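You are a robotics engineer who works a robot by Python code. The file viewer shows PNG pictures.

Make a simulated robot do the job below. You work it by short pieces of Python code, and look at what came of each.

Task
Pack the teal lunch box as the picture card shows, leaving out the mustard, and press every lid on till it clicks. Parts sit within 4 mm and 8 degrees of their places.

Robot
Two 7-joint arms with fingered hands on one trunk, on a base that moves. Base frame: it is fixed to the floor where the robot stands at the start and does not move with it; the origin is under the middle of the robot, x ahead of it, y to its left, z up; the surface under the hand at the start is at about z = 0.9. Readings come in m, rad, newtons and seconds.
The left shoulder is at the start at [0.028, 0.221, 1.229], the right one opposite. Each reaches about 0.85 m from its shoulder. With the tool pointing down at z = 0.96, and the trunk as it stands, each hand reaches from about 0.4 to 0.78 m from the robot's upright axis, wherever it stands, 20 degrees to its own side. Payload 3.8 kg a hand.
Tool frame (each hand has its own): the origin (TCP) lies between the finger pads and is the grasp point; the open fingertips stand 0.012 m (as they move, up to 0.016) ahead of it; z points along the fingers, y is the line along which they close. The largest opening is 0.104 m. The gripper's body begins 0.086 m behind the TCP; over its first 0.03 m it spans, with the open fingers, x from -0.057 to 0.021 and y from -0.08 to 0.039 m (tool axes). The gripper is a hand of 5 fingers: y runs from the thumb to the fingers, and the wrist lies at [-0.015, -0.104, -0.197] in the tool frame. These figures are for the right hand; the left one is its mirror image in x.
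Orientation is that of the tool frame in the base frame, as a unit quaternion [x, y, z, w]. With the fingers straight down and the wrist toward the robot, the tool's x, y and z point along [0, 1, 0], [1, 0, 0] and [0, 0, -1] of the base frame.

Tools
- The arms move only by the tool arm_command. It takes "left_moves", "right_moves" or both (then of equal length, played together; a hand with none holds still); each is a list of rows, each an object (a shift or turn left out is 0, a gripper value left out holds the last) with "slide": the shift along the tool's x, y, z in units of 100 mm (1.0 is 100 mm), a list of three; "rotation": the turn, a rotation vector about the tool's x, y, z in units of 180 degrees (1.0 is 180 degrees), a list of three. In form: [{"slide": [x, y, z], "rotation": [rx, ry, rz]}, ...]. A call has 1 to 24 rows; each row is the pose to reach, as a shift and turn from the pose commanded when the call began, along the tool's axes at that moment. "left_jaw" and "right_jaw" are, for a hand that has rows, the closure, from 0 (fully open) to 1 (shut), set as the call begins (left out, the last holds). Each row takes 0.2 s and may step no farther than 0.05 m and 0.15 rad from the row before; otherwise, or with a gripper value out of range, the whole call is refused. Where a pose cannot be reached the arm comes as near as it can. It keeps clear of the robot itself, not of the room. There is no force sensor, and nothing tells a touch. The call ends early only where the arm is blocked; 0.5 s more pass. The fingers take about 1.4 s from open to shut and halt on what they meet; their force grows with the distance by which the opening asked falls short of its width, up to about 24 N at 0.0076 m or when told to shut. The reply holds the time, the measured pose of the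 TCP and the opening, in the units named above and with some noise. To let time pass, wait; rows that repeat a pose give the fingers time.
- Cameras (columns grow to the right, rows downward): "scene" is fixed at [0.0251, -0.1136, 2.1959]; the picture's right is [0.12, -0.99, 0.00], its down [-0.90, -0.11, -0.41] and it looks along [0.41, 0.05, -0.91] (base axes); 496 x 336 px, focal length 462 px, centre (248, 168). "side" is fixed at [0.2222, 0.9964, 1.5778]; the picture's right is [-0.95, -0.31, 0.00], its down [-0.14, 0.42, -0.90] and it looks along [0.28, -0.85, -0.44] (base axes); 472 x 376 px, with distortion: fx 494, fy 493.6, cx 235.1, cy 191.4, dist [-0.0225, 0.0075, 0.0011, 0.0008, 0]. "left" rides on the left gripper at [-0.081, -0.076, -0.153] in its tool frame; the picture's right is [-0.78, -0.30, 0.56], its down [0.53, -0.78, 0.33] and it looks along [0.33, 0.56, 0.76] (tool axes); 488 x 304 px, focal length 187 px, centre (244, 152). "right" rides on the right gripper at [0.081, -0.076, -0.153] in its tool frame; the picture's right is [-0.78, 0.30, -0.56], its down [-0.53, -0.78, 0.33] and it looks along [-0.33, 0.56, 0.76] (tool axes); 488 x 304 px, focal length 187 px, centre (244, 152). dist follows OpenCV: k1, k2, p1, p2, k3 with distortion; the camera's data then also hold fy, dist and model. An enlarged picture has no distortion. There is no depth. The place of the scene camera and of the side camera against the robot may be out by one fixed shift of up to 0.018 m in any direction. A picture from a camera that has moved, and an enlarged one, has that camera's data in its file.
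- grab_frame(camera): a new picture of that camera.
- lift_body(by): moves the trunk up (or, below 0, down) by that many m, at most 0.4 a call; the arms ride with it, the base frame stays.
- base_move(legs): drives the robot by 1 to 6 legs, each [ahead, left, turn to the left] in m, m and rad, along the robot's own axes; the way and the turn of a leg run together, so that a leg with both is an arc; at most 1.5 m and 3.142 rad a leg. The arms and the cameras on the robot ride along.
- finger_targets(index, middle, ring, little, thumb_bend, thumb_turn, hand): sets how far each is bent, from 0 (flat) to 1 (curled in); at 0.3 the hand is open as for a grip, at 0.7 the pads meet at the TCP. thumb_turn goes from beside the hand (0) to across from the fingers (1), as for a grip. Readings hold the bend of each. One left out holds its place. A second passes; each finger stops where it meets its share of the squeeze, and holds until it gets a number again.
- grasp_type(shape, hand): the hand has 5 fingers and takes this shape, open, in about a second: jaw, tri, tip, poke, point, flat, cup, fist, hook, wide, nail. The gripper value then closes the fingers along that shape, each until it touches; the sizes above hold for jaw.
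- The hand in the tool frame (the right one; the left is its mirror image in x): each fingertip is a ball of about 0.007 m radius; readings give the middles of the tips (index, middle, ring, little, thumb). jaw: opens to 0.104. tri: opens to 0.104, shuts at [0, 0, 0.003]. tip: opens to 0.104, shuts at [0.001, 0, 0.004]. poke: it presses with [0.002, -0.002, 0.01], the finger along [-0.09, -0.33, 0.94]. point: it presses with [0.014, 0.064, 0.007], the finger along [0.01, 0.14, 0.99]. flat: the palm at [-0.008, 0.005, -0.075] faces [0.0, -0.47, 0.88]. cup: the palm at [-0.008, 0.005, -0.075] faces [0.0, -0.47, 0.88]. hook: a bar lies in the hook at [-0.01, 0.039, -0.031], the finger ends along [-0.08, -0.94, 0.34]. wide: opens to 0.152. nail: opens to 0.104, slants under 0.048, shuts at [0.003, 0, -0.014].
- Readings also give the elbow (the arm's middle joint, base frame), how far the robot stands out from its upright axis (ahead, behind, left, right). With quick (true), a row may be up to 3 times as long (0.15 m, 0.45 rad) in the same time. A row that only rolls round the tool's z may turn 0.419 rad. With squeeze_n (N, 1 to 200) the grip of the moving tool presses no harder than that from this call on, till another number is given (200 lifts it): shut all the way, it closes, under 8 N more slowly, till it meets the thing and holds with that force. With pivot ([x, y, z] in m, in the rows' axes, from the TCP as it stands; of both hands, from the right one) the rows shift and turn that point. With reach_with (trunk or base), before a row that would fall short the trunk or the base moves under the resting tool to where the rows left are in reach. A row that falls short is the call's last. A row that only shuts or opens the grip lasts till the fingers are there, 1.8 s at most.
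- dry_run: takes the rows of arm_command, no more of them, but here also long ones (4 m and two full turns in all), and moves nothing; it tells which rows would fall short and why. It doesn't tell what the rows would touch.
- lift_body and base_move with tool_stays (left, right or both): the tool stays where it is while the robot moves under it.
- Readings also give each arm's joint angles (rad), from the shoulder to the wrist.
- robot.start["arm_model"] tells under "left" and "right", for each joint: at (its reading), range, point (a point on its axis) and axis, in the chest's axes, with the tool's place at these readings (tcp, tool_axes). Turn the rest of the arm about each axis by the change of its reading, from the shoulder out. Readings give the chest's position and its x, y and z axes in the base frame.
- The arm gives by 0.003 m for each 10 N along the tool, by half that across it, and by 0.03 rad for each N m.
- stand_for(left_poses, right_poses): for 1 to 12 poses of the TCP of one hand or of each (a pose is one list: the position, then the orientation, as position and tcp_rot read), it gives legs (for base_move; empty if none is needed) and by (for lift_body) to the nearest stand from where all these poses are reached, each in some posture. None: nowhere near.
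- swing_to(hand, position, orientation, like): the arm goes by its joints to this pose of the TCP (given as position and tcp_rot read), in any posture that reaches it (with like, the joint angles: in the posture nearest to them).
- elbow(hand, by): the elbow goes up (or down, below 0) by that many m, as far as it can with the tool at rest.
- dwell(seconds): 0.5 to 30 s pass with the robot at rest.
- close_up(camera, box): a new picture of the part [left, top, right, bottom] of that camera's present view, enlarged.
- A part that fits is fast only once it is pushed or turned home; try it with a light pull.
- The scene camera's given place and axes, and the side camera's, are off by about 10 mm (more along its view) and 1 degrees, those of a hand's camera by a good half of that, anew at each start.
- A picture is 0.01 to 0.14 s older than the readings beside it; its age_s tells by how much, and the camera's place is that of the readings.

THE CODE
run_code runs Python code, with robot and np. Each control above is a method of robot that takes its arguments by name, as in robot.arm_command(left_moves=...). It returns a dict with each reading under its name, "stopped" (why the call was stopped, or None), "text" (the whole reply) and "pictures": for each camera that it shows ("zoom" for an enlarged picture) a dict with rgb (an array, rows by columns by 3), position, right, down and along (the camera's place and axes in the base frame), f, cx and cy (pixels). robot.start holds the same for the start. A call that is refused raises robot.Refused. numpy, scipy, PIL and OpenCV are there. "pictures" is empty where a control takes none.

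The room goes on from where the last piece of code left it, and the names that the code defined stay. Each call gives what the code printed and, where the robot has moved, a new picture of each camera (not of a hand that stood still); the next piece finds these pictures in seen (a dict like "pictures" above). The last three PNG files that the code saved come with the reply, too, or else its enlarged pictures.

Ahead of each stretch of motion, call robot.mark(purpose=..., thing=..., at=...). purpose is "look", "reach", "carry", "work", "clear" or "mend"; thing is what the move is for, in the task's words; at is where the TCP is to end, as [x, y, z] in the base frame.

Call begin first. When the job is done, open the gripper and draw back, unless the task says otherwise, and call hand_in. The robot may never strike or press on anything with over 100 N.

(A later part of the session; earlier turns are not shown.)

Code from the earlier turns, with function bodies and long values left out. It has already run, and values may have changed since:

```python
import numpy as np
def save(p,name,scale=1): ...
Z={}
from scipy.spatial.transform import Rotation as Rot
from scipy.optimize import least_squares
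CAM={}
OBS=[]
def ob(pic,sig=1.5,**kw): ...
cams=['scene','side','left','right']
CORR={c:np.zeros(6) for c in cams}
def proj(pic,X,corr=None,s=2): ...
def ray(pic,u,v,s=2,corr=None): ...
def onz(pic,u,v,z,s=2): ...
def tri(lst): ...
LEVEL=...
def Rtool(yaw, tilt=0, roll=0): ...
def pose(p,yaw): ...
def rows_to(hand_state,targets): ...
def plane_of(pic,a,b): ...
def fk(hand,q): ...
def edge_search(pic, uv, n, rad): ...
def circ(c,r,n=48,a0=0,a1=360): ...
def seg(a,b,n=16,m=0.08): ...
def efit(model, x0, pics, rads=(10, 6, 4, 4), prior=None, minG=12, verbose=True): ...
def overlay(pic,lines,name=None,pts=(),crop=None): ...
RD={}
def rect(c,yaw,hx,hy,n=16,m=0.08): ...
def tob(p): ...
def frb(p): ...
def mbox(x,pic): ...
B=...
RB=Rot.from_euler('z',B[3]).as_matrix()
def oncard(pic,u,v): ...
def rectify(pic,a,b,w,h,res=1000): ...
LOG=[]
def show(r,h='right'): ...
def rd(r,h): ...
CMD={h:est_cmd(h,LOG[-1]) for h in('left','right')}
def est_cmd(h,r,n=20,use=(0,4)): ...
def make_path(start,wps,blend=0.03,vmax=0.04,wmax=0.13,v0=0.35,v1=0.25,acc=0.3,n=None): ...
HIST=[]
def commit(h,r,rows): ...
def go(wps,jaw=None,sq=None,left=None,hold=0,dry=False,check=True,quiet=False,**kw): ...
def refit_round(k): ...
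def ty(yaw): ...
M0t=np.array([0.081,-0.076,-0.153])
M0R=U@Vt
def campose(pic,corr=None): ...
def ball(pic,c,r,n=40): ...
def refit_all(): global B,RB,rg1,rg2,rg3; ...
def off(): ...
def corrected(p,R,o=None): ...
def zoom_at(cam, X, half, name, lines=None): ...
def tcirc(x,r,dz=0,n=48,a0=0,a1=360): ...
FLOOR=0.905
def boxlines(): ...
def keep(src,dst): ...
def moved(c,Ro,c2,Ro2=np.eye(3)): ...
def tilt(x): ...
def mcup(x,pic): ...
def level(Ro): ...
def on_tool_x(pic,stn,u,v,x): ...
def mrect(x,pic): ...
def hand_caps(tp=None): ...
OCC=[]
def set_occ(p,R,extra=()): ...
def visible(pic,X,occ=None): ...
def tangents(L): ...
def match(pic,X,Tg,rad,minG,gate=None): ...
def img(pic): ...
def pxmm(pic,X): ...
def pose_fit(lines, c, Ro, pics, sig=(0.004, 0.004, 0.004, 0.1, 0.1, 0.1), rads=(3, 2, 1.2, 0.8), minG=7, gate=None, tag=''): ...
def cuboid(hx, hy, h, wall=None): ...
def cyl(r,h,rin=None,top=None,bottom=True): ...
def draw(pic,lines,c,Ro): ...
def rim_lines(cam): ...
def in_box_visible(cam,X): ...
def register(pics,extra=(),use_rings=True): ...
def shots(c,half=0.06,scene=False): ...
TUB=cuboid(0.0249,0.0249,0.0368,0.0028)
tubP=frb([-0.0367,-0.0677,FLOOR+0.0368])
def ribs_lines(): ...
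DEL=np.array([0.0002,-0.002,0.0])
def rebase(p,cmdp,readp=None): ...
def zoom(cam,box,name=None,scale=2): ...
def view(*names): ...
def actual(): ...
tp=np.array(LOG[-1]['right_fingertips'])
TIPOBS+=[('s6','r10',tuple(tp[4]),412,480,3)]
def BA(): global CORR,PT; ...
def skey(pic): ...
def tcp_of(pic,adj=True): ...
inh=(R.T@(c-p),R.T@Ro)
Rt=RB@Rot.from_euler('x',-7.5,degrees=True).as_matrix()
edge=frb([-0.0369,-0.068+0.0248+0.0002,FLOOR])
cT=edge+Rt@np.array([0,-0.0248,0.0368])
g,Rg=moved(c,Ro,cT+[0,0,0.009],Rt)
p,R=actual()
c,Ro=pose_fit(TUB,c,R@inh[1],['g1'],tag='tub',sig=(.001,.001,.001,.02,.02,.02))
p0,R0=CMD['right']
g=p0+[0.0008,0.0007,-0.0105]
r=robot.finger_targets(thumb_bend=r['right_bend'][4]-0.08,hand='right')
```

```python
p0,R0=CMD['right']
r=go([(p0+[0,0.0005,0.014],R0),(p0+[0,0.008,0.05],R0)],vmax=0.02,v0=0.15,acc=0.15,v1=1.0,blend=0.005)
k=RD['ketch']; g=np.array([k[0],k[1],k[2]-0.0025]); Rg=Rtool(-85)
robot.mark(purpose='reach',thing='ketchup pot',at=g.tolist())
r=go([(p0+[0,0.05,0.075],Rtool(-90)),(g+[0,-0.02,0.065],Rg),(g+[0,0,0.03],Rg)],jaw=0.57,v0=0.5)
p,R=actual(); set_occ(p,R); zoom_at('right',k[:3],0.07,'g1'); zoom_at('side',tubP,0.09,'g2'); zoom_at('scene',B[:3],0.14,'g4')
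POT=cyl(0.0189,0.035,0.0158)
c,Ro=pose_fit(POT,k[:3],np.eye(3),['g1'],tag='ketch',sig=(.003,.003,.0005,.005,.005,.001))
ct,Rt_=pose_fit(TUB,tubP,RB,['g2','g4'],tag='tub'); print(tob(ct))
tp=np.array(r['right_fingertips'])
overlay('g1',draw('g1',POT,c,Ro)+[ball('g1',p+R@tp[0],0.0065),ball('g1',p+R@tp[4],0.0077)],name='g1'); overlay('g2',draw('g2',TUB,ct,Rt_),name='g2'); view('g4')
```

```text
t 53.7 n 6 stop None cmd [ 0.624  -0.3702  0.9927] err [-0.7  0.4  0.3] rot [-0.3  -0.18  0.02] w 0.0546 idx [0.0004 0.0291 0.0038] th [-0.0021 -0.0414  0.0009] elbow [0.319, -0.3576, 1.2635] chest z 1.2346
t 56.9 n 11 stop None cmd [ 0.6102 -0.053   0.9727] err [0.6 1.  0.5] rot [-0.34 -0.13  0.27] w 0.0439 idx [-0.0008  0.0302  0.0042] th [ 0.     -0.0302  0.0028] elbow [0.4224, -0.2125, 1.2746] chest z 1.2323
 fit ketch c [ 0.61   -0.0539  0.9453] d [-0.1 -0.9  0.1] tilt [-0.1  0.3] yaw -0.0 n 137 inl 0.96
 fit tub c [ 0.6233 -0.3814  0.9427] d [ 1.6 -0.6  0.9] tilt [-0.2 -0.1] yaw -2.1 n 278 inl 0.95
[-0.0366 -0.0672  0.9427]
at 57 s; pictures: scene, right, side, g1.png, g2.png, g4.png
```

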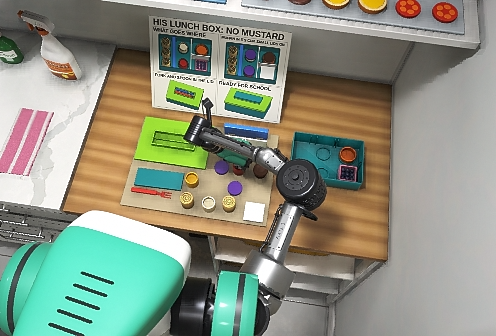

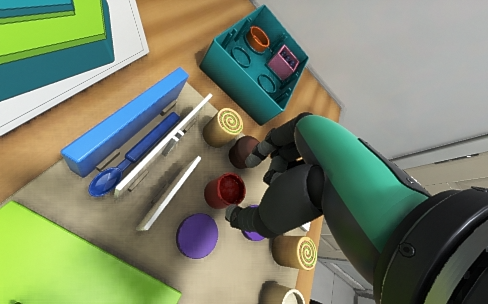

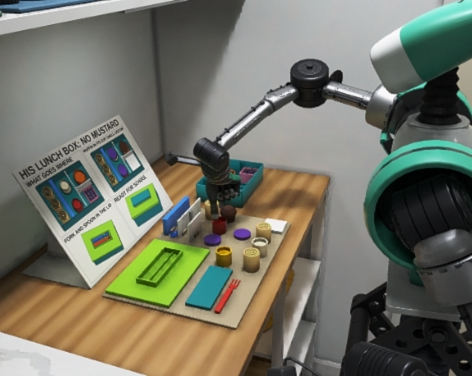

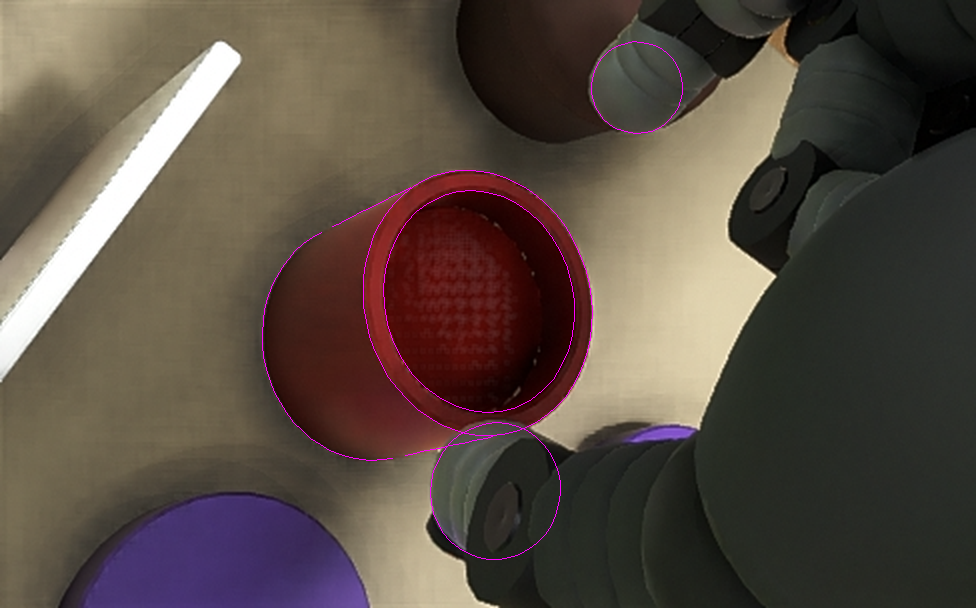

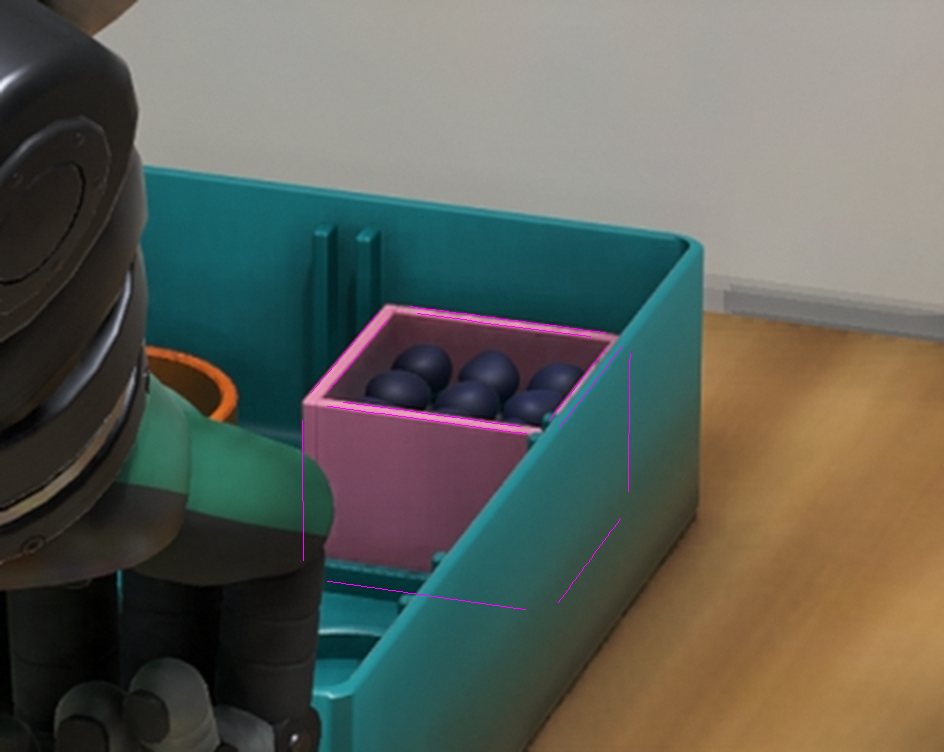

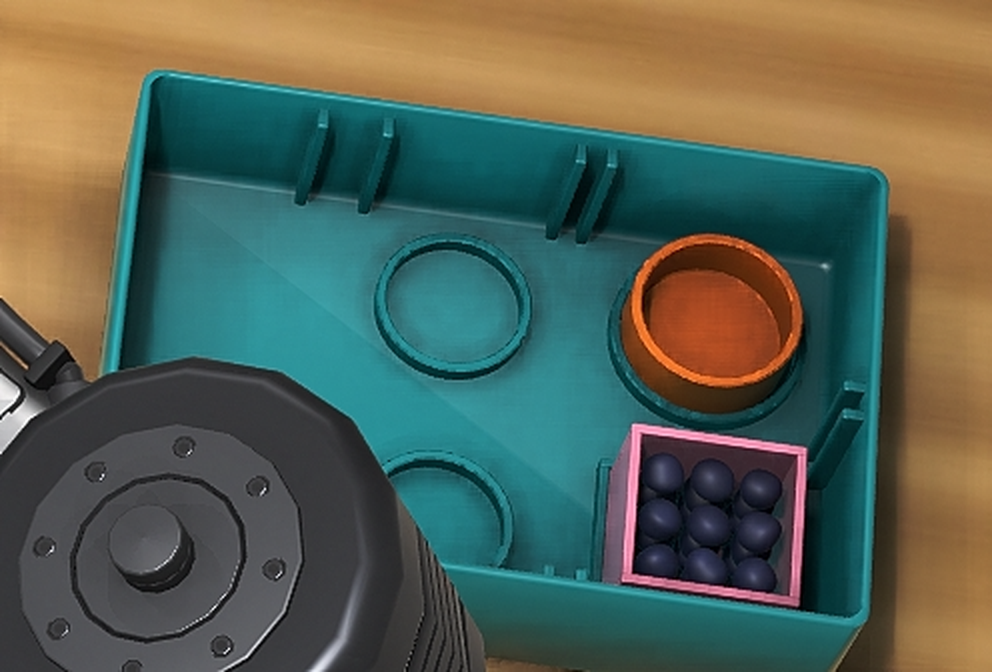

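```python
zoom('right',[50,60,230,240],'sp1')
FLOOR=0.9056; tubC=ct
g=np.array([c[0],c[1]+0.0004,k[2]-0.003])
r=go([(g,Rg)],vmax=0.015)
r=go([],hold=1,jaw=1.0,sq=10)
def inhand(model,c,Ro,pics=('g1',),**kw):
    p,R=tcp_of('g1'); set_occ(p,R); c,Ro=pose_fit(model,c,Ro,list(pics),**kw); return c,Ro,(R.T@(c-p),R.T@Ro)
zoom_at('right',k[:3],0.06,'g1')
c,Ro,inh=inhand(POT,c,np.eye(3),sig=(.003,.003,.001,.03,.03,.001)); print(inh[0])
ketP=frb([-0.0362,0.0072,FLOOR+0.035]); Rg=Rtool(-88); g=ketP-Rg@inh[0]
robot.mark(purpose='carry',thing='ketchup pot',at=g.tolist())
p0,R0=CMD['right']
r=go([(p0+[0,0,0.07],R0),(g+[0,0,0.072],Rg),(g+[0,0,0.012],Rg)],blend=0.022,v0=0.2,acc=0.2,vmax=0.035,v1=0.2)
def check_round(model,inh,target,scene=False,sig=(.002,.002,.002,.05,.05,.001),pics=('g1','g2'),half=0.06,**kw):
    p,R=actual(); c=p+R@inh[0]; shots(c,half,scene); c,Ro,inh=inhand(model,c,R@inh[1],pics,sig=sig,**kw); print('to target mm',((c-target)*1000).round(1),'in hand',inh[0])
    for k in('g1','g2'): overlay(k,draw(k,model,c,Ro)+boxlines(),name=k)
    return c,Ro,inh
c,Ro,inh=check_round(POT,inh,ketP)
```

```text
t 58.2 n 5 stop None cmd [ 0.61   -0.0535  0.9422] err [ 1.4  0.2 -0.7] rot [-0.34 -0.13  0.27] w 0.0439 idx [-0.0008  0.0302  0.0042] th [ 0.     -0.0302  0.0028] elbow [0.4246, -0.2086, 1.2588] chest z 1.2323
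t 59.6 n 1 stop None cmd [ 0.61   -0.0535  0.9422] err [ 1.5  0.1 -0.4] rot [-0.34 -0.13  0.27] w 0.0319 idx [-0.0008  0.0241  0.0037] th [ 0.0004 -0.0239  0.004 ] elbow [0.4246, -0.2086, 1.2588] chest z 1.2323
 fit  c [ 0.6102 -0.0541  0.9452] d [ 0.1 -0.2 -0.1] tilt [ 1.  -0.1] yaw -0.0 n 106 inl 0.96
[-0.0003  0.0008 -0.0033]
t 63.1 n 15 stop None cmd [ 0.6268 -0.3062  0.9493] err [ 0.4  0.7 -0.5] rot [ 0.   -0.11  0.06] w 0.0319 idx [0.0003 0.0227 0.0049] th [ 0.0004 -0.0239  0.004 ] elbow [0.3344, -0.3453, 1.2648] chest z 1.2326
 fit  c [ 0.6266 -0.3068  0.9524] d [0.1 0.1 0.2] tilt [1.2 0.1] yaw -2.8 n 170 inl 0.82
to target mm [ 0.1  0.2 11.8] in hand [-0.0002  0.0007 -0.0035]
at 63 s; pictures: scene, right, side, g1.png, g2.png
```

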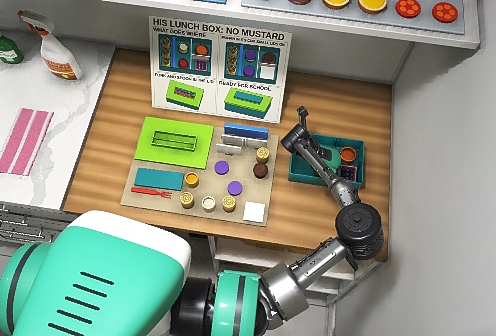

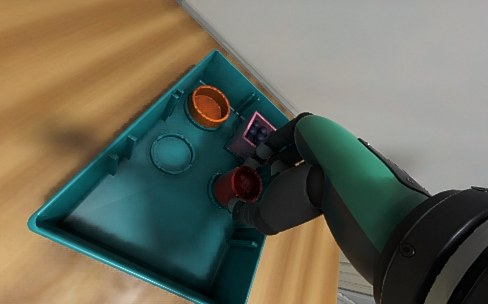

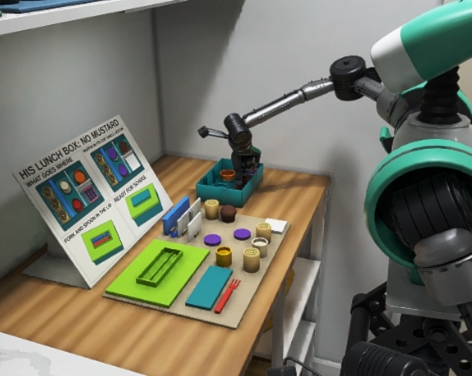

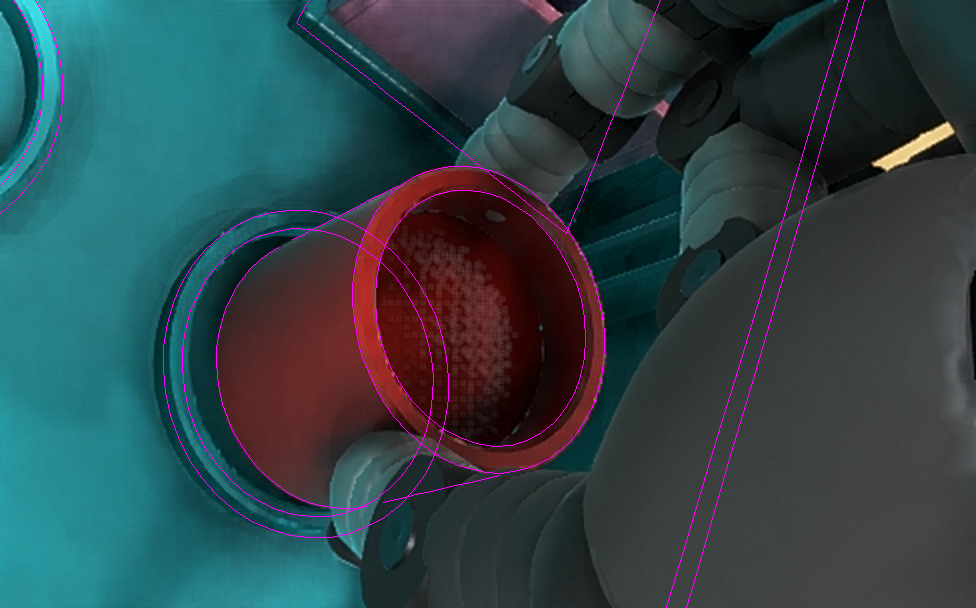

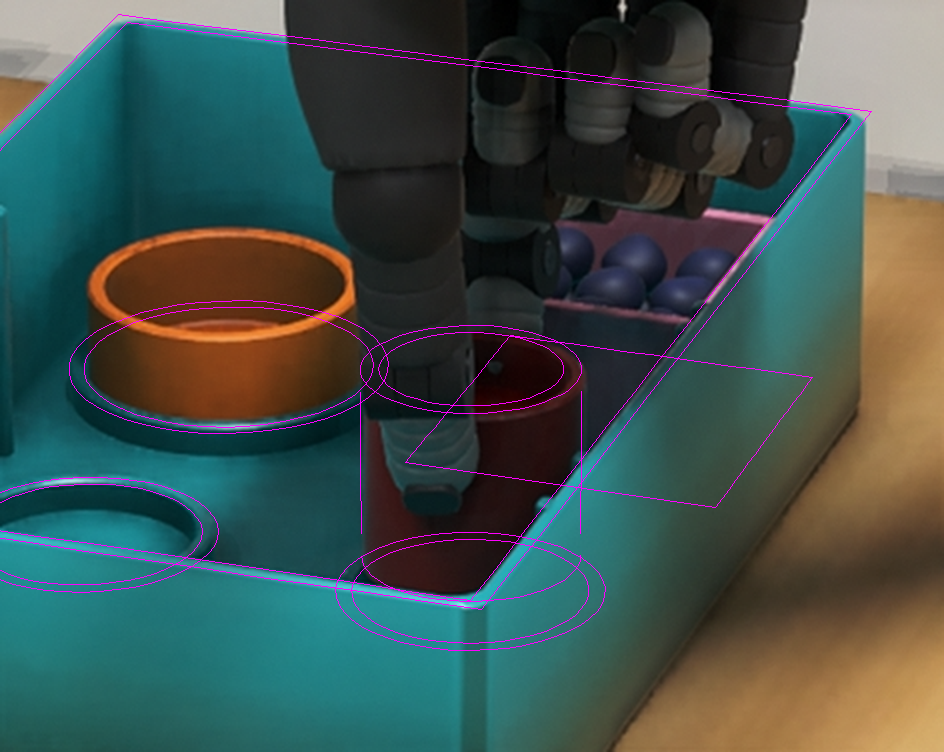

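```python
g,Rg=moved(c,Ro,ketP+[0,0,0.0006],level(Ro))
r=go([(g+[0,0,0.007],Rg),(g,Rg)],vmax=0.009,blend=0.002)
robot.mark(purpose='clear',thing='ketchup pot',at=(g+[0,0,0.05]).tolist())
r=go([],hold=1,jaw=0.57)
m=RD['mayo']; g2=np.array([m[0],m[1],m[2]-0.003]); Rg2=Rtool(-8)
robot.mark(purpose='reach',thing='mayonnaise pot',at=g2.tolist())
r=go([(g+[0,0,0.07],Rtool(-86)),(g2+[0.03,-0.04,0.07],Rtool(-20)),(g2+[0,0,0.055],Rg2),(g2+[0,0,0.03],Rg2)],v0=0.25,blend=0.03)
p,R=actual(); set_occ(p,R); zoom_at('right',m[:3],0.07,'g1'); zoom_at('side',ketP,0.09,'g2')
c,Ro=pose_fit(POT,m[:3],np.eye(3),['g1'],tag='mayo',sig=(.003,.003,.0005,.005,.005,.001))
tp=np.array(r['right_fingertips'])
overlay('g1',draw('g1',POT,c,Ro)+[ball('g1',p+R@tp[0],0.0065),ball('g1',p+R@tp[4],0.0077)],name='g1'); overlay('g2',draw('g2',POT,ketP,np.eye(3)),name='g2')
```

```text
t 64.3 n 4 stop None cmd [ 0.6267 -0.3065  0.9382] err [ 1.9 -1.1 -0.2] rot [0.03 0.01 0.18] w 0.0313 idx [0.0003 0.0227 0.0049] th [ 0.001  -0.0229  0.0025] elbow [0.3378, -0.3423, 1.2534] chest z 1.2307
t 65.9 n 1 stop None cmd [ 0.6267 -0.3065  0.9382] err [ 1.9 -0.7 -0.2] rot [ 0.03 -0.11  0.18] w 0.0433 idx [-0.0007  0.0296  0.004 ] th [ 0.0003 -0.0311  0.0026] elbow [0.3378, -0.3423, 1.2534] chest z 1.2307
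t 69.5 n 16 stop None cmd [0.4809 0.0207 0.9722] err [-0.4  0.5 -0. ] rot [-0.09 -0.08 -0.03] w 0.0433 idx [-0.0007  0.0296  0.004 ] th [ 0.0003 -0.0311  0.0026] elbow [0.3835, -0.2873, 1.2849] chest z 1.2292
 fit mayo c [0.4801 0.0201 0.9453] d [-0.7 -0.6  0. ] tilt [-0.3 -0.1] yaw 0.0 n 128 inl 0.98
at 70 s; pictures: scene, right, side, g1.png, g2.png
```

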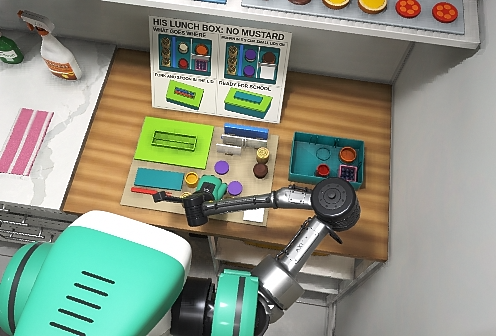

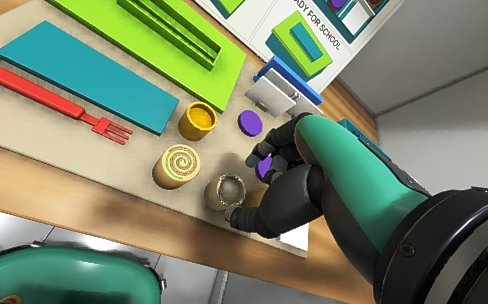

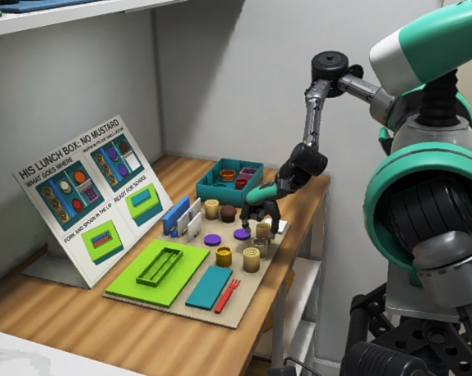

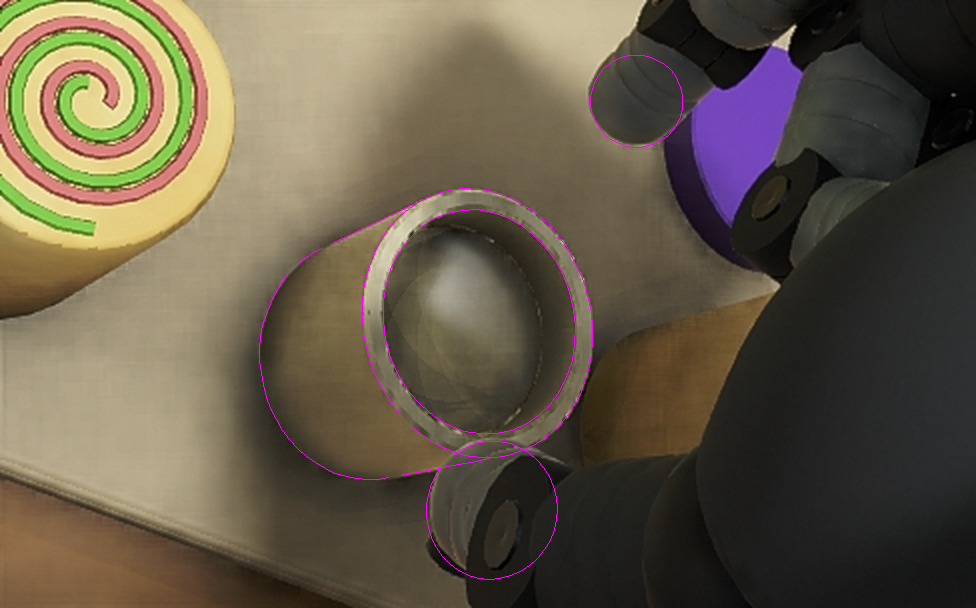

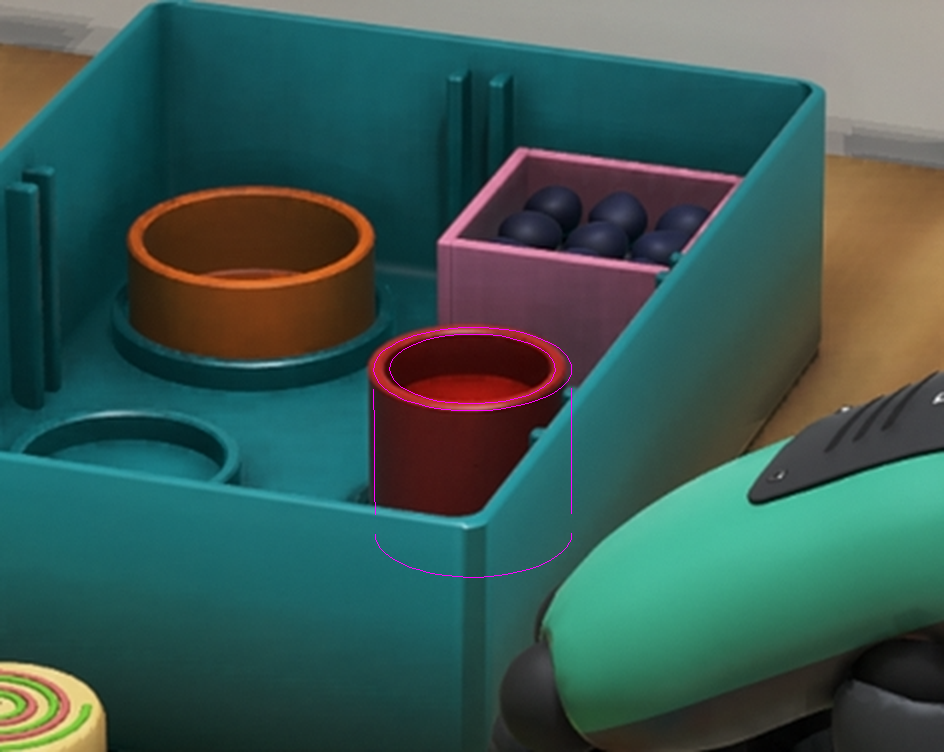

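```python
g=np.array([c[0]+0.0003,c[1],m[2]-0.003])
r=go([(g,Rg2)],vmax=0.015)
r=go([],hold=1,jaw=1.0,sq=10)
zoom_at('right',m[:3],0.06,'g1')
c,Ro,inh=inhand(POT,c,np.eye(3),sig=(.003,.003,.001,.03,.03,.001)); print(inh[0])
mayP=frb([0.0360,0.0072,FLOOR+0.035]); Rg=Rtool(-70); g=mayP-Rg@inh[0]
robot.mark(purpose='carry',thing='mayonnaise pot',at=g.tolist())
p0,R0=CMD['right']
r=go([(p0+[0,0,0.075],R0),(g+[0,0,0.076],Rg),(g+[0,0,0.012],Rg)],blend=0.022,v0=0.2,acc=0.2,vmax=0.035,v1=0.2)
c,Ro,inh=check_round(POT,inh,mayP)
```

```text
t 70.9 n 5 stop None cmd [0.4804 0.0201 0.9422] err [ 1.4  1.2 -0.5] rot [-0.09 -0.08 -0.03] w 0.0433 idx [-0.0007  0.0296  0.004 ] th [ 0.0003 -0.0311  0.0026] elbow [0.3865, -0.2822, 1.2712] chest z 1.2291
t 72.3 n 1 stop None cmd [0.4804 0.0201 0.9422] err [ 1.   1.1 -0.9] rot [-0.09 -0.08 -0.03] w 0.0302 idx [0.0017 0.022  0.0036] th [-0.0001 -0.0243  0.0031] elbow [0.3865, -0.2822, 1.2712] chest z 1.2293
 fit  c [0.4801 0.0204 0.9448] d [-0.   0.3 -0.5] tilt [0.2 0.3] yaw 0.0 n 99 inl 0.99
[-0.0004 -0.0007 -0.003 ]
t 76.8 n 20 stop None cmd [ 0.6992 -0.3103  0.9496] err [ 0.4 -0.7  0.9] rot [-0.11 -0.02  0.28] w 0.0312 idx [0.0007 0.0218 0.0036] th [-0.0006 -0.0237  0.0036] elbow [0.355, -0.3258, 1.2516] chest z 1.2324
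 fit  c [ 0.6977 -0.3111  0.9521] d [-0.8 -0.9 -0.5] tilt [-2.2  0.4] yaw -61.8 n 176 inl 0.76
to target mm [-0.9 -1.3 11.5] in hand [-0.0014 -0.0002 -0.0024]
at 77 s; pictures: scene, right, side, g1.png, g2.png
```

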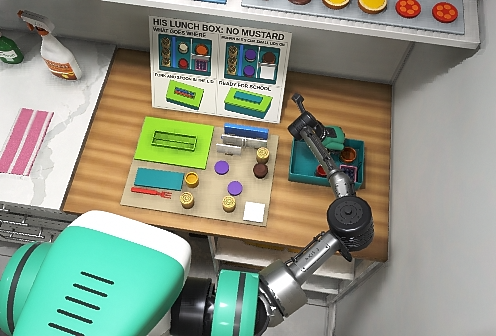

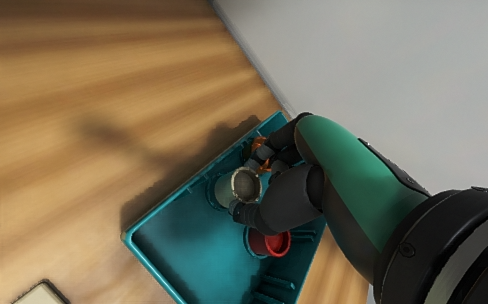

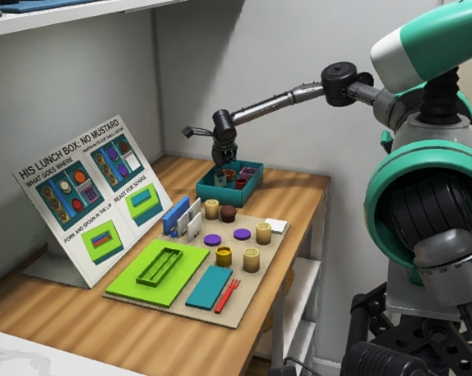

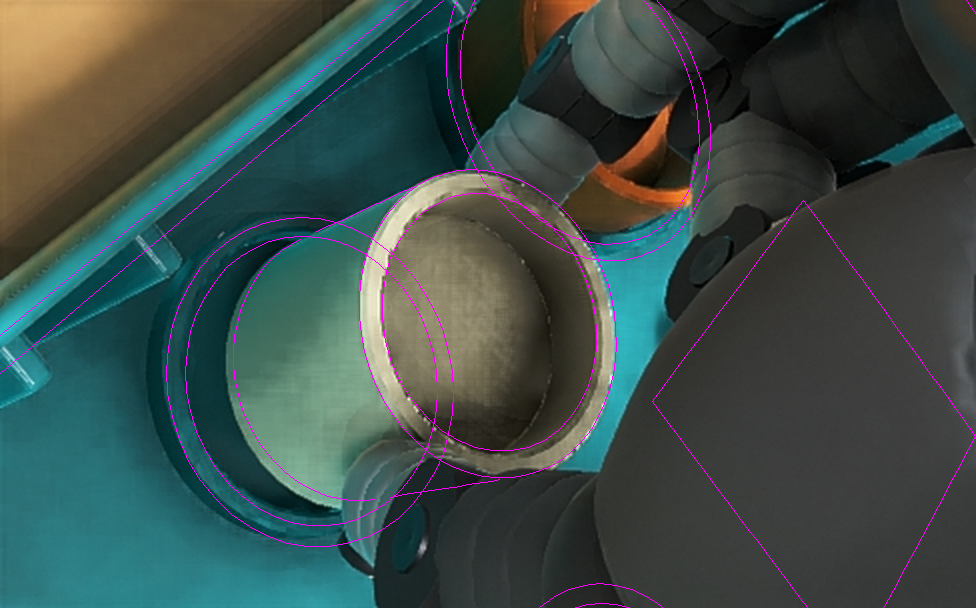

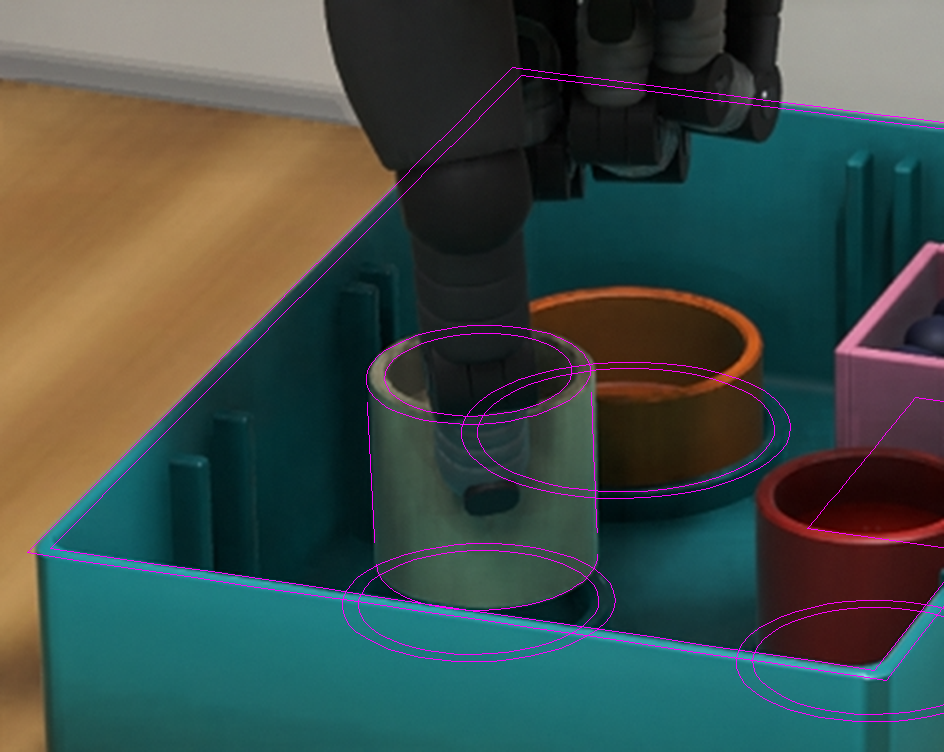

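```python
p0,R0=CMD['right']; g=p0+[0.0008,0.0005,-0.0112]
r=go([(g+[0,0,0.007],R0),(g,R0)],vmax=0.009,blend=0.002)
robot.mark(purpose='clear',thing='mayonnaise pot',at=(g+[0,0,0.05]).tolist())
r=go([],hold=1,jaw=0.6)
OCC[:]=[]
def plate(hx,hy,h): return cuboid(hx,hy,h)
def rfit(c,yaw,hx,hy,pics): return efit(mrect,[*c,yaw,hx,hy],pics,rads=(6,4,3),prior=[.003,.003,.002,.05,.003,.003])
ice=rfit(np.mean([PT[k] for k in('iFL','iFR','iNL','iNR')],0),-0.042,0.0065,0.0685,['a1','l1','s1','l6','r5','r3'])
ld=rfit((PT['ldL']+PT['ldR'])/2,-0.042,0.0016,0.0685,['a1','l1','s1','l6','r5','r3'])
sd=rfit((PT['sdL']+PT['sdR'])/2,-0.042,0.0016,0.0376,['a1','l1','s1','l6','r5','r3'])
L=[l for x in(ice,ld,sd) for l in rect(x[:3],x[3],x[4],x[5],m=0)]
overlay('sp1',L,name='sp1'); overlay('l6',L,name='g2'); zoom_at('side',mayP,0.09,'g3'); overlay('g3',draw('g3',POT,mayP,np.eye(3)),name='g3')
```

```text
t 77.9 n 4 stop None cmd [ 0.7    -0.3098  0.9384] err [-0.  -0.7 -1. ] rot [-0.11 -0.02 -0.08] w 0.0312 idx [0.0007 0.0218 0.0036] th [-0.0006 -0.0237  0.0036] elbow [0.3574, -0.3265, 1.2434] chest z 1.2323
t 79.5 n 1 stop None cmd [ 0.7    -0.3098  0.9384] err [-0.2 -0.8 -0.7] rot [-0.11 -0.02 -0.08] w 0.04 idx [-0.0013  0.027   0.0036] th [-0.0003 -0.029   0.0032] elbow [0.3574, -0.3265, 1.2434] chest z 1.2323
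  fit [ 0.734  -0.0613  0.9584 -0.0424  0.0067  0.069 ] med 0.53 inl 1.0
  fit [ 0.6959 -0.0596  0.9603 -0.044   0.0021  0.069 ] med 0.38 inl 0.99
  fit [ 0.6637 -0.0153  0.9603 -0.0423  0.002   0.038 ] med 0.37 inl 1.0
at 79 s; pictures: scene, right, side, sp1.png, g2.png, g3.png
```

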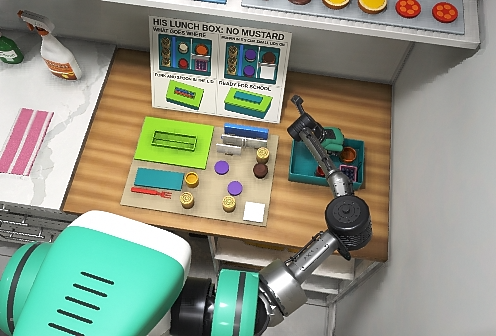

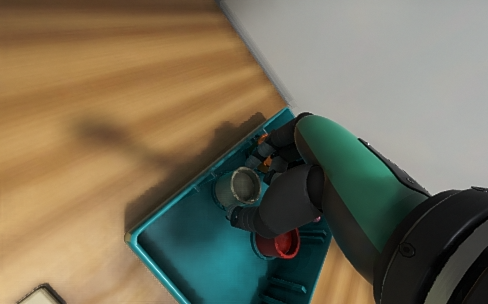

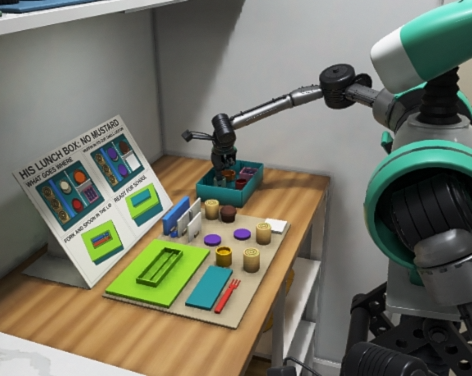

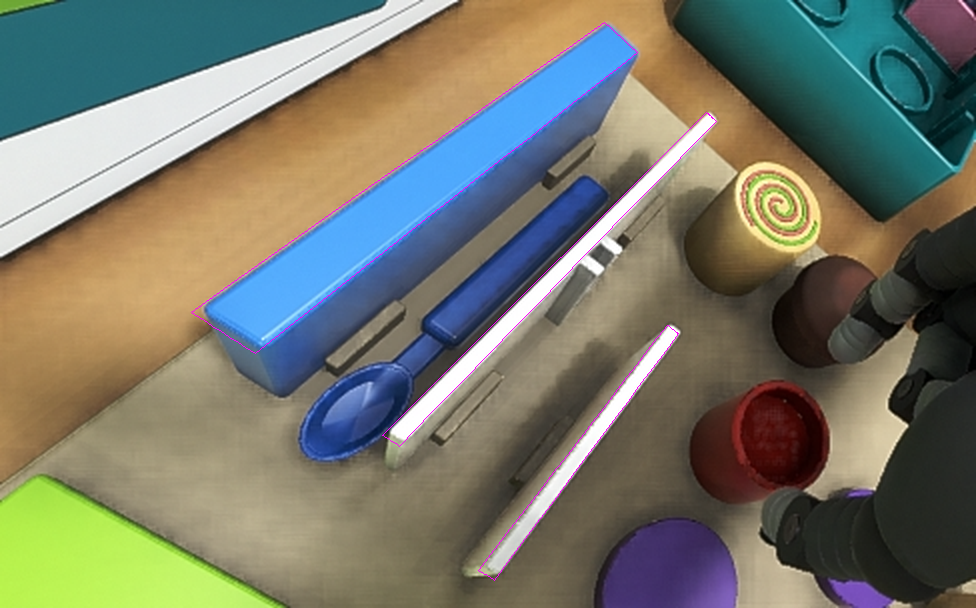

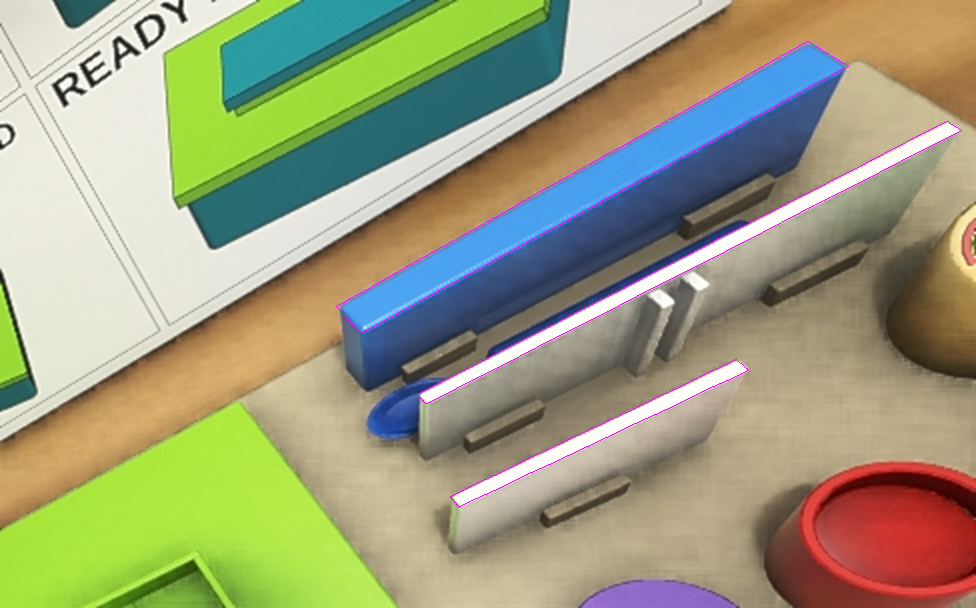

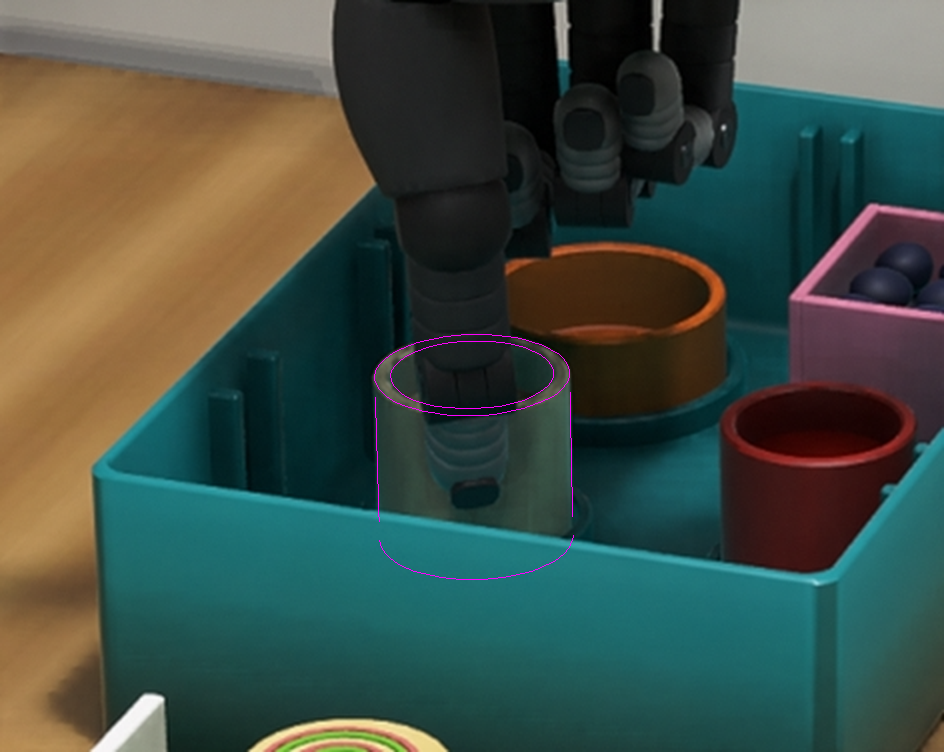

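```python
yB=np.degrees(B[3]); 
for lean in(0,-12,12):
    print('lean',lean,'wrist offset',Rtool(yB+90,0,lean)@np.array([-0.015,-0.104,-0.197]))
    for nm,x,y in(('ice',ice,0.0449),('ld',ld,-0.0249)):
        tg=[([0.70,-0.31,1.02],Rtool(-60)),([x[0],x[1],1.02],Rtool(-2.4,0,lean)),([x[0],x[1],0.952],Rtool(-2.4,0,lean)),([x[0],x[1],1.02],Rtool(-2.4,0,lean)),(frb([0,y,1.02]),Rtool(yB+90,0,lean)),(frb([0,y,0.948]),Rtool(yB+90,0,lean))]
        print(nm,robot.dry_run(right_moves=rows_to(CMD['right'],tg))['text'].split('right fingertips')[0].strip())
```

```text
lean 0 wrist offset [ 0.0111 -0.1045  0.197 ]
ice every row is in reach
ld every row is in reach
lean -12 wrist offset [-0.0302 -0.1029  0.1958]
ice every row is in reach
ld every row is in reach
lean 12 wrist offset [ 0.0517 -0.106   0.1896]
ice right hand would fall short: row 6 (row 6: the arm is stretched; short by 0.058 m and 0.017 rad; the last pose is in reach with the trunk moved by -0.05 m; with reach_with the robot looks for a place from which the rows are in reach)
ld right hand would fall short: row 5, 6 (row 5: the arm is stretched; short by 0.037 m and 0.209 rad; the last pose is in reach with the trunk moved by -0.15 m; with reach_with the robot looks for a place from which the rows are in reach)
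at 79 s; pictures: scene, side
```

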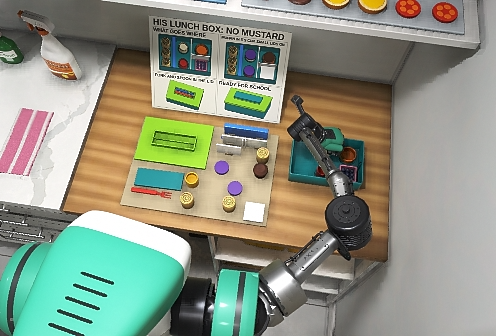

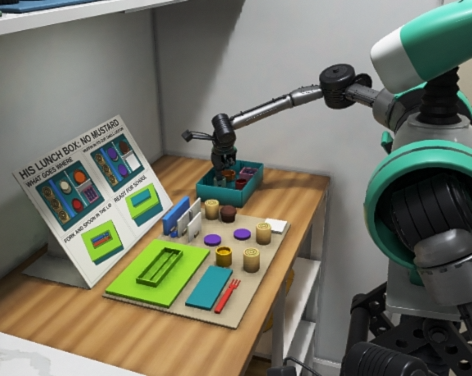

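```python
p0,R0=CMD['right']
r=go([(p0+[0,0,0.07],R0),(p0+[0.005,0.06,0.085],Rtool(-50))],v0=0.25,v1=0.5)
yI=np.degrees(ice[3]); Rg=Rtool(yI,0,-6); g=np.array([ice[0],ice[1]+0.002,ice[2]-0.004])
robot.mark(purpose='reach',thing='ice pack',at=g.tolist())
r=robot.grasp_type(shape='tri',hand='right'); LOG.append(r); print(r['right_fingertips'],r['right_grip_width'])
r=go([(g+[0,-0.01,0.07],Rg),(g+[0,0,0.028],Rg)],jaw=0.79,v0=0.5); print(r['right_fingertips'])
p,R=actual(); set_occ(p,R); zoom_at('right',ice[:3],0.10,'g1'); zoom_at('side',ice[:3]+[0,0,0.01],0.08,'g2')
ICE=cuboid(0.0067,0.0688,0.0484)
c,Ro=pose_fit(ICE,ice[:3],Rot.from_euler('z',ice[3]).as_matrix(),['g1'],tag='ice',sig=(.003,.003,.001,.005,.005,.005))
tp=np.array(r['right_fingertips'])
for k in('g1','g2'): overlay(k,draw(k,ICE,c,Ro)+[ball(k,p+R@tp[i],0.0065 if i<4 else 0.0077) for i in(0,1,4)],name=k)
```

```text
t 81.3 n 7 stop None cmd [ 0.705  -0.2498  1.0234] err [-0.5 -0.1  0.7] rot [0.   0.   0.13] w 0.0403 idx [-0.0013  0.027   0.0036] th [-0.0003 -0.029   0.0032] elbow [0.3409, -0.3334, 1.28] chest z 1.2339
[[0.0078, 0.0569, 0.0038], [-0.0096, 0.0518, 0.0046], [-0.0254, -0.0075, -0.0548], [-0.0362, -0.0092, -0.0623], [-0.0002, -0.0586, 0.0022]] 0.0914
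t 85.0 n 10 stop None cmd [ 0.734  -0.0593  0.9824] err [0.6 0.3 0.4] rot [ 0.    0.03 -0.17] w 0.0208 idx [0.0091 0.0179 0.0033] th [-0.0004 -0.0188  0.0028] elbow [0.4029, -0.2655, 1.2684] chest z 1.2321
[[0.0091, 0.0179, 0.0033], [-0.0087, 0.0184, 0.0042], [-0.0254, -0.0075, -0.0548], [-0.0362, -0.0092, -0.0623], [-0.0004, -0.0188, 0.0028]]
 fit ice c [ 0.7341 -0.0616  0.9576] d [ 0.1 -0.3 -0.9] tilt [0.2 0.2] yaw -2.2 n 86 inl 1.00
at 85 s; pictures: scene, right, side, g1.png, g2.png
```

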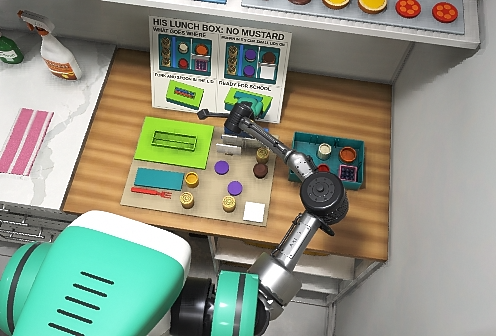

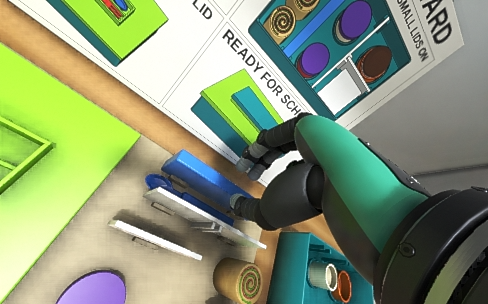

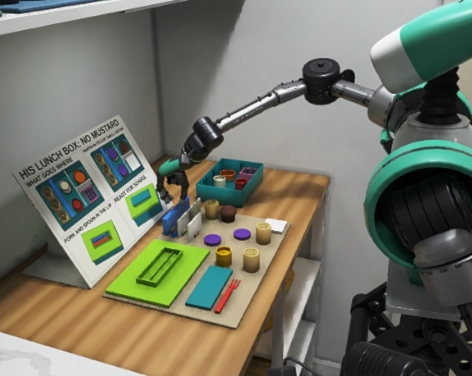

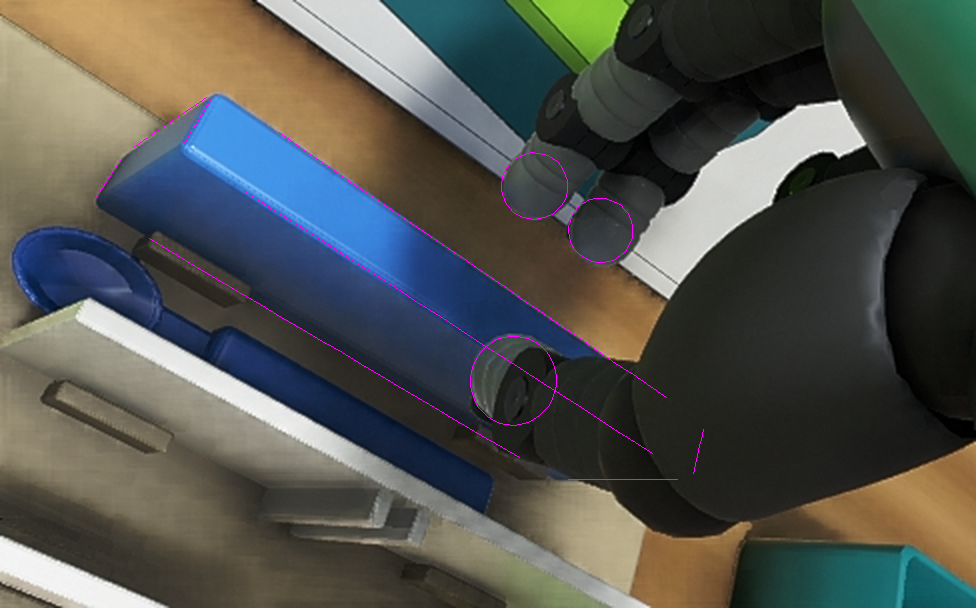

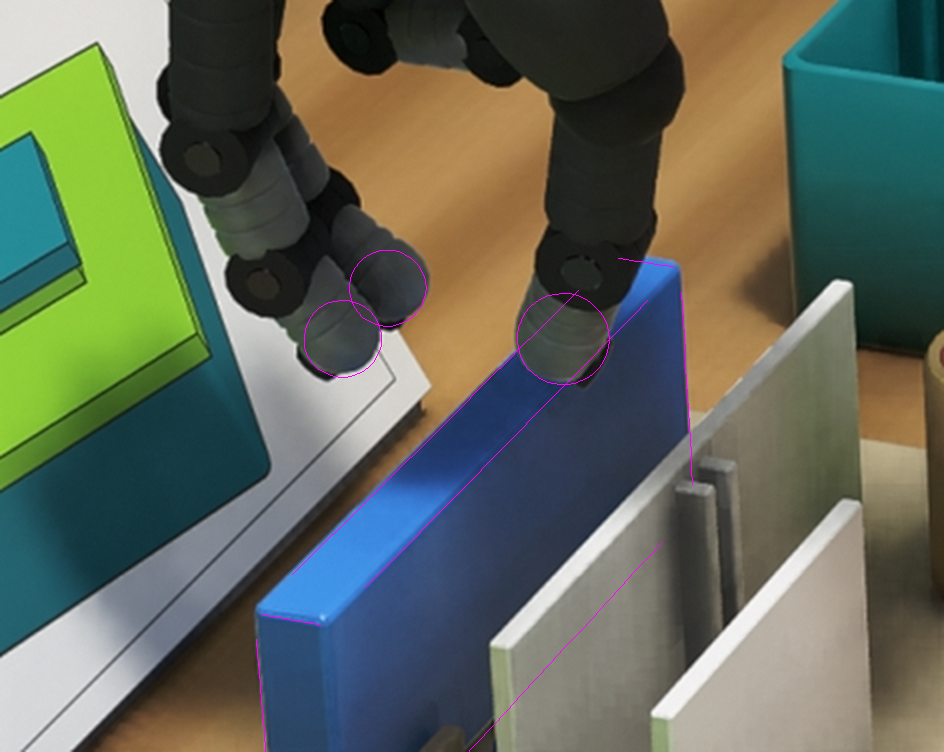

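```python
g=np.array([ice[0]+0.0003,ice[1],0.953])
r=go([(g,Rg)],vmax=0.015)
r=go([],hold=1,jaw=1.0,sq=16); print(r['right_fingertips'])
zoom_at('right',ice[:3],0.10,'g1'); zoom_at('side',ice[:3]-[0,0,0.01],0.08,'g2')
c,Ro,inh=inhand(ICE,c,Ro,('g1',),sig=(.002,.002,.001,.02,.02,.02)); print(inh[0])
R90=RB@Rot.from_euler('z',90,degrees=True).as_matrix()
iceP=frb([0,0.0449,FLOOR+0.0484])
g,Rg=moved(c,Ro,iceP+[0,0,0.06],R90)
robot.mark(purpose='carry',thing='ice pack',at=(g-[0,0,0.06]).tolist())
p0,R0=CMD['right']
r=go([(p0+[0,0,0.03],R0),(p0+[0,0,0.075],R0),(g+[0,0,0.02],Rg),(g,Rg)],blend=0.02,v0=0.2,acc=0.2,vmax=0.035,v1=0.2); print(r['right_fingertips'],r['right_joint angles'],r['stands out'])
p,R=actual(); c=p+R@inh[0]; set_occ(p,R)
zoom_at('right',c-[0,0,0.03],0.13,'g1'); zoom_at('side',c-[0,0,0.04],0.1,'g2'); zoom_at('scene',c-[0,0,0.04],0.14,'g4')
for k in('g1','g2','g4'): overlay(k,draw(k,ICE,c,R@inh[1])+boxlines()[:8]+ribs_lines(),name=k)
```

```text
t 86.2 n 5 stop None cmd [ 0.7343 -0.0613  0.953 ] err [-0.1  0.4 -0.4] rot [ 0.    0.03 -0.17] w 0.0208 idx [0.0091 0.0179 0.0033] th [-0.0004 -0.0188  0.0028] elbow [0.4021, -0.2594, 1.2584] chest z 1.2286
t 87.6 n 1 stop None cmd [ 0.7343 -0.0613  0.953 ] err [-0.1  0.4 -0.8] rot [ 0.    0.03 -0.17] w 0.0081 idx [0.0084 0.0124 0.0043] th [ 0.0003 -0.0119  0.0034] elbow [0.4021, -0.2594, 1.2584] chest z 1.2286
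[[0.0084, 0.0124, 0.0043], [-0.0104, 0.0116, 0.0043], [-0.0251, -0.0072, -0.0603], [-0.0364, -0.0071, -0.0658], [0.0003, -0.0119, 0.0034]]
 fit  c [ 0.7349 -0.0623  0.9584] d [ 0.8 -0.7  0.8] tilt [-0.2  2. ] yaw -2.2 n 81 inl 0.98
[-0.002   0.0006 -0.0055]
t 91.8 n 19 stop None cmd [ 0.6631 -0.2711  1.0086] err [ 0.6 -1.6 -1.1] rot [ 0.2  -0.13 -0.15] w 0.0084 idx [0.0073 0.0108 0.0042] th [-0.0014 -0.0123  0.0032] elbow [0.3259, -0.3499, 1.2245] chest z 1.2304
[[0.0073, 0.0108, 0.0042], [-0.0089, 0.0122, 0.0039], [-0.0248, -0.004, -0.0649], [-0.0368, -0.0048, -0.0704], [-0.0014, -0.0123, 0.0032]] [1.628, 1.011, -1.651, 1.009, 2.302, -1.407, -1.648] [0.6, 0.387, 0.696, 0.538]
at 92 s; pictures: scene, right, side, g1.png, g2.png, g4.png
```

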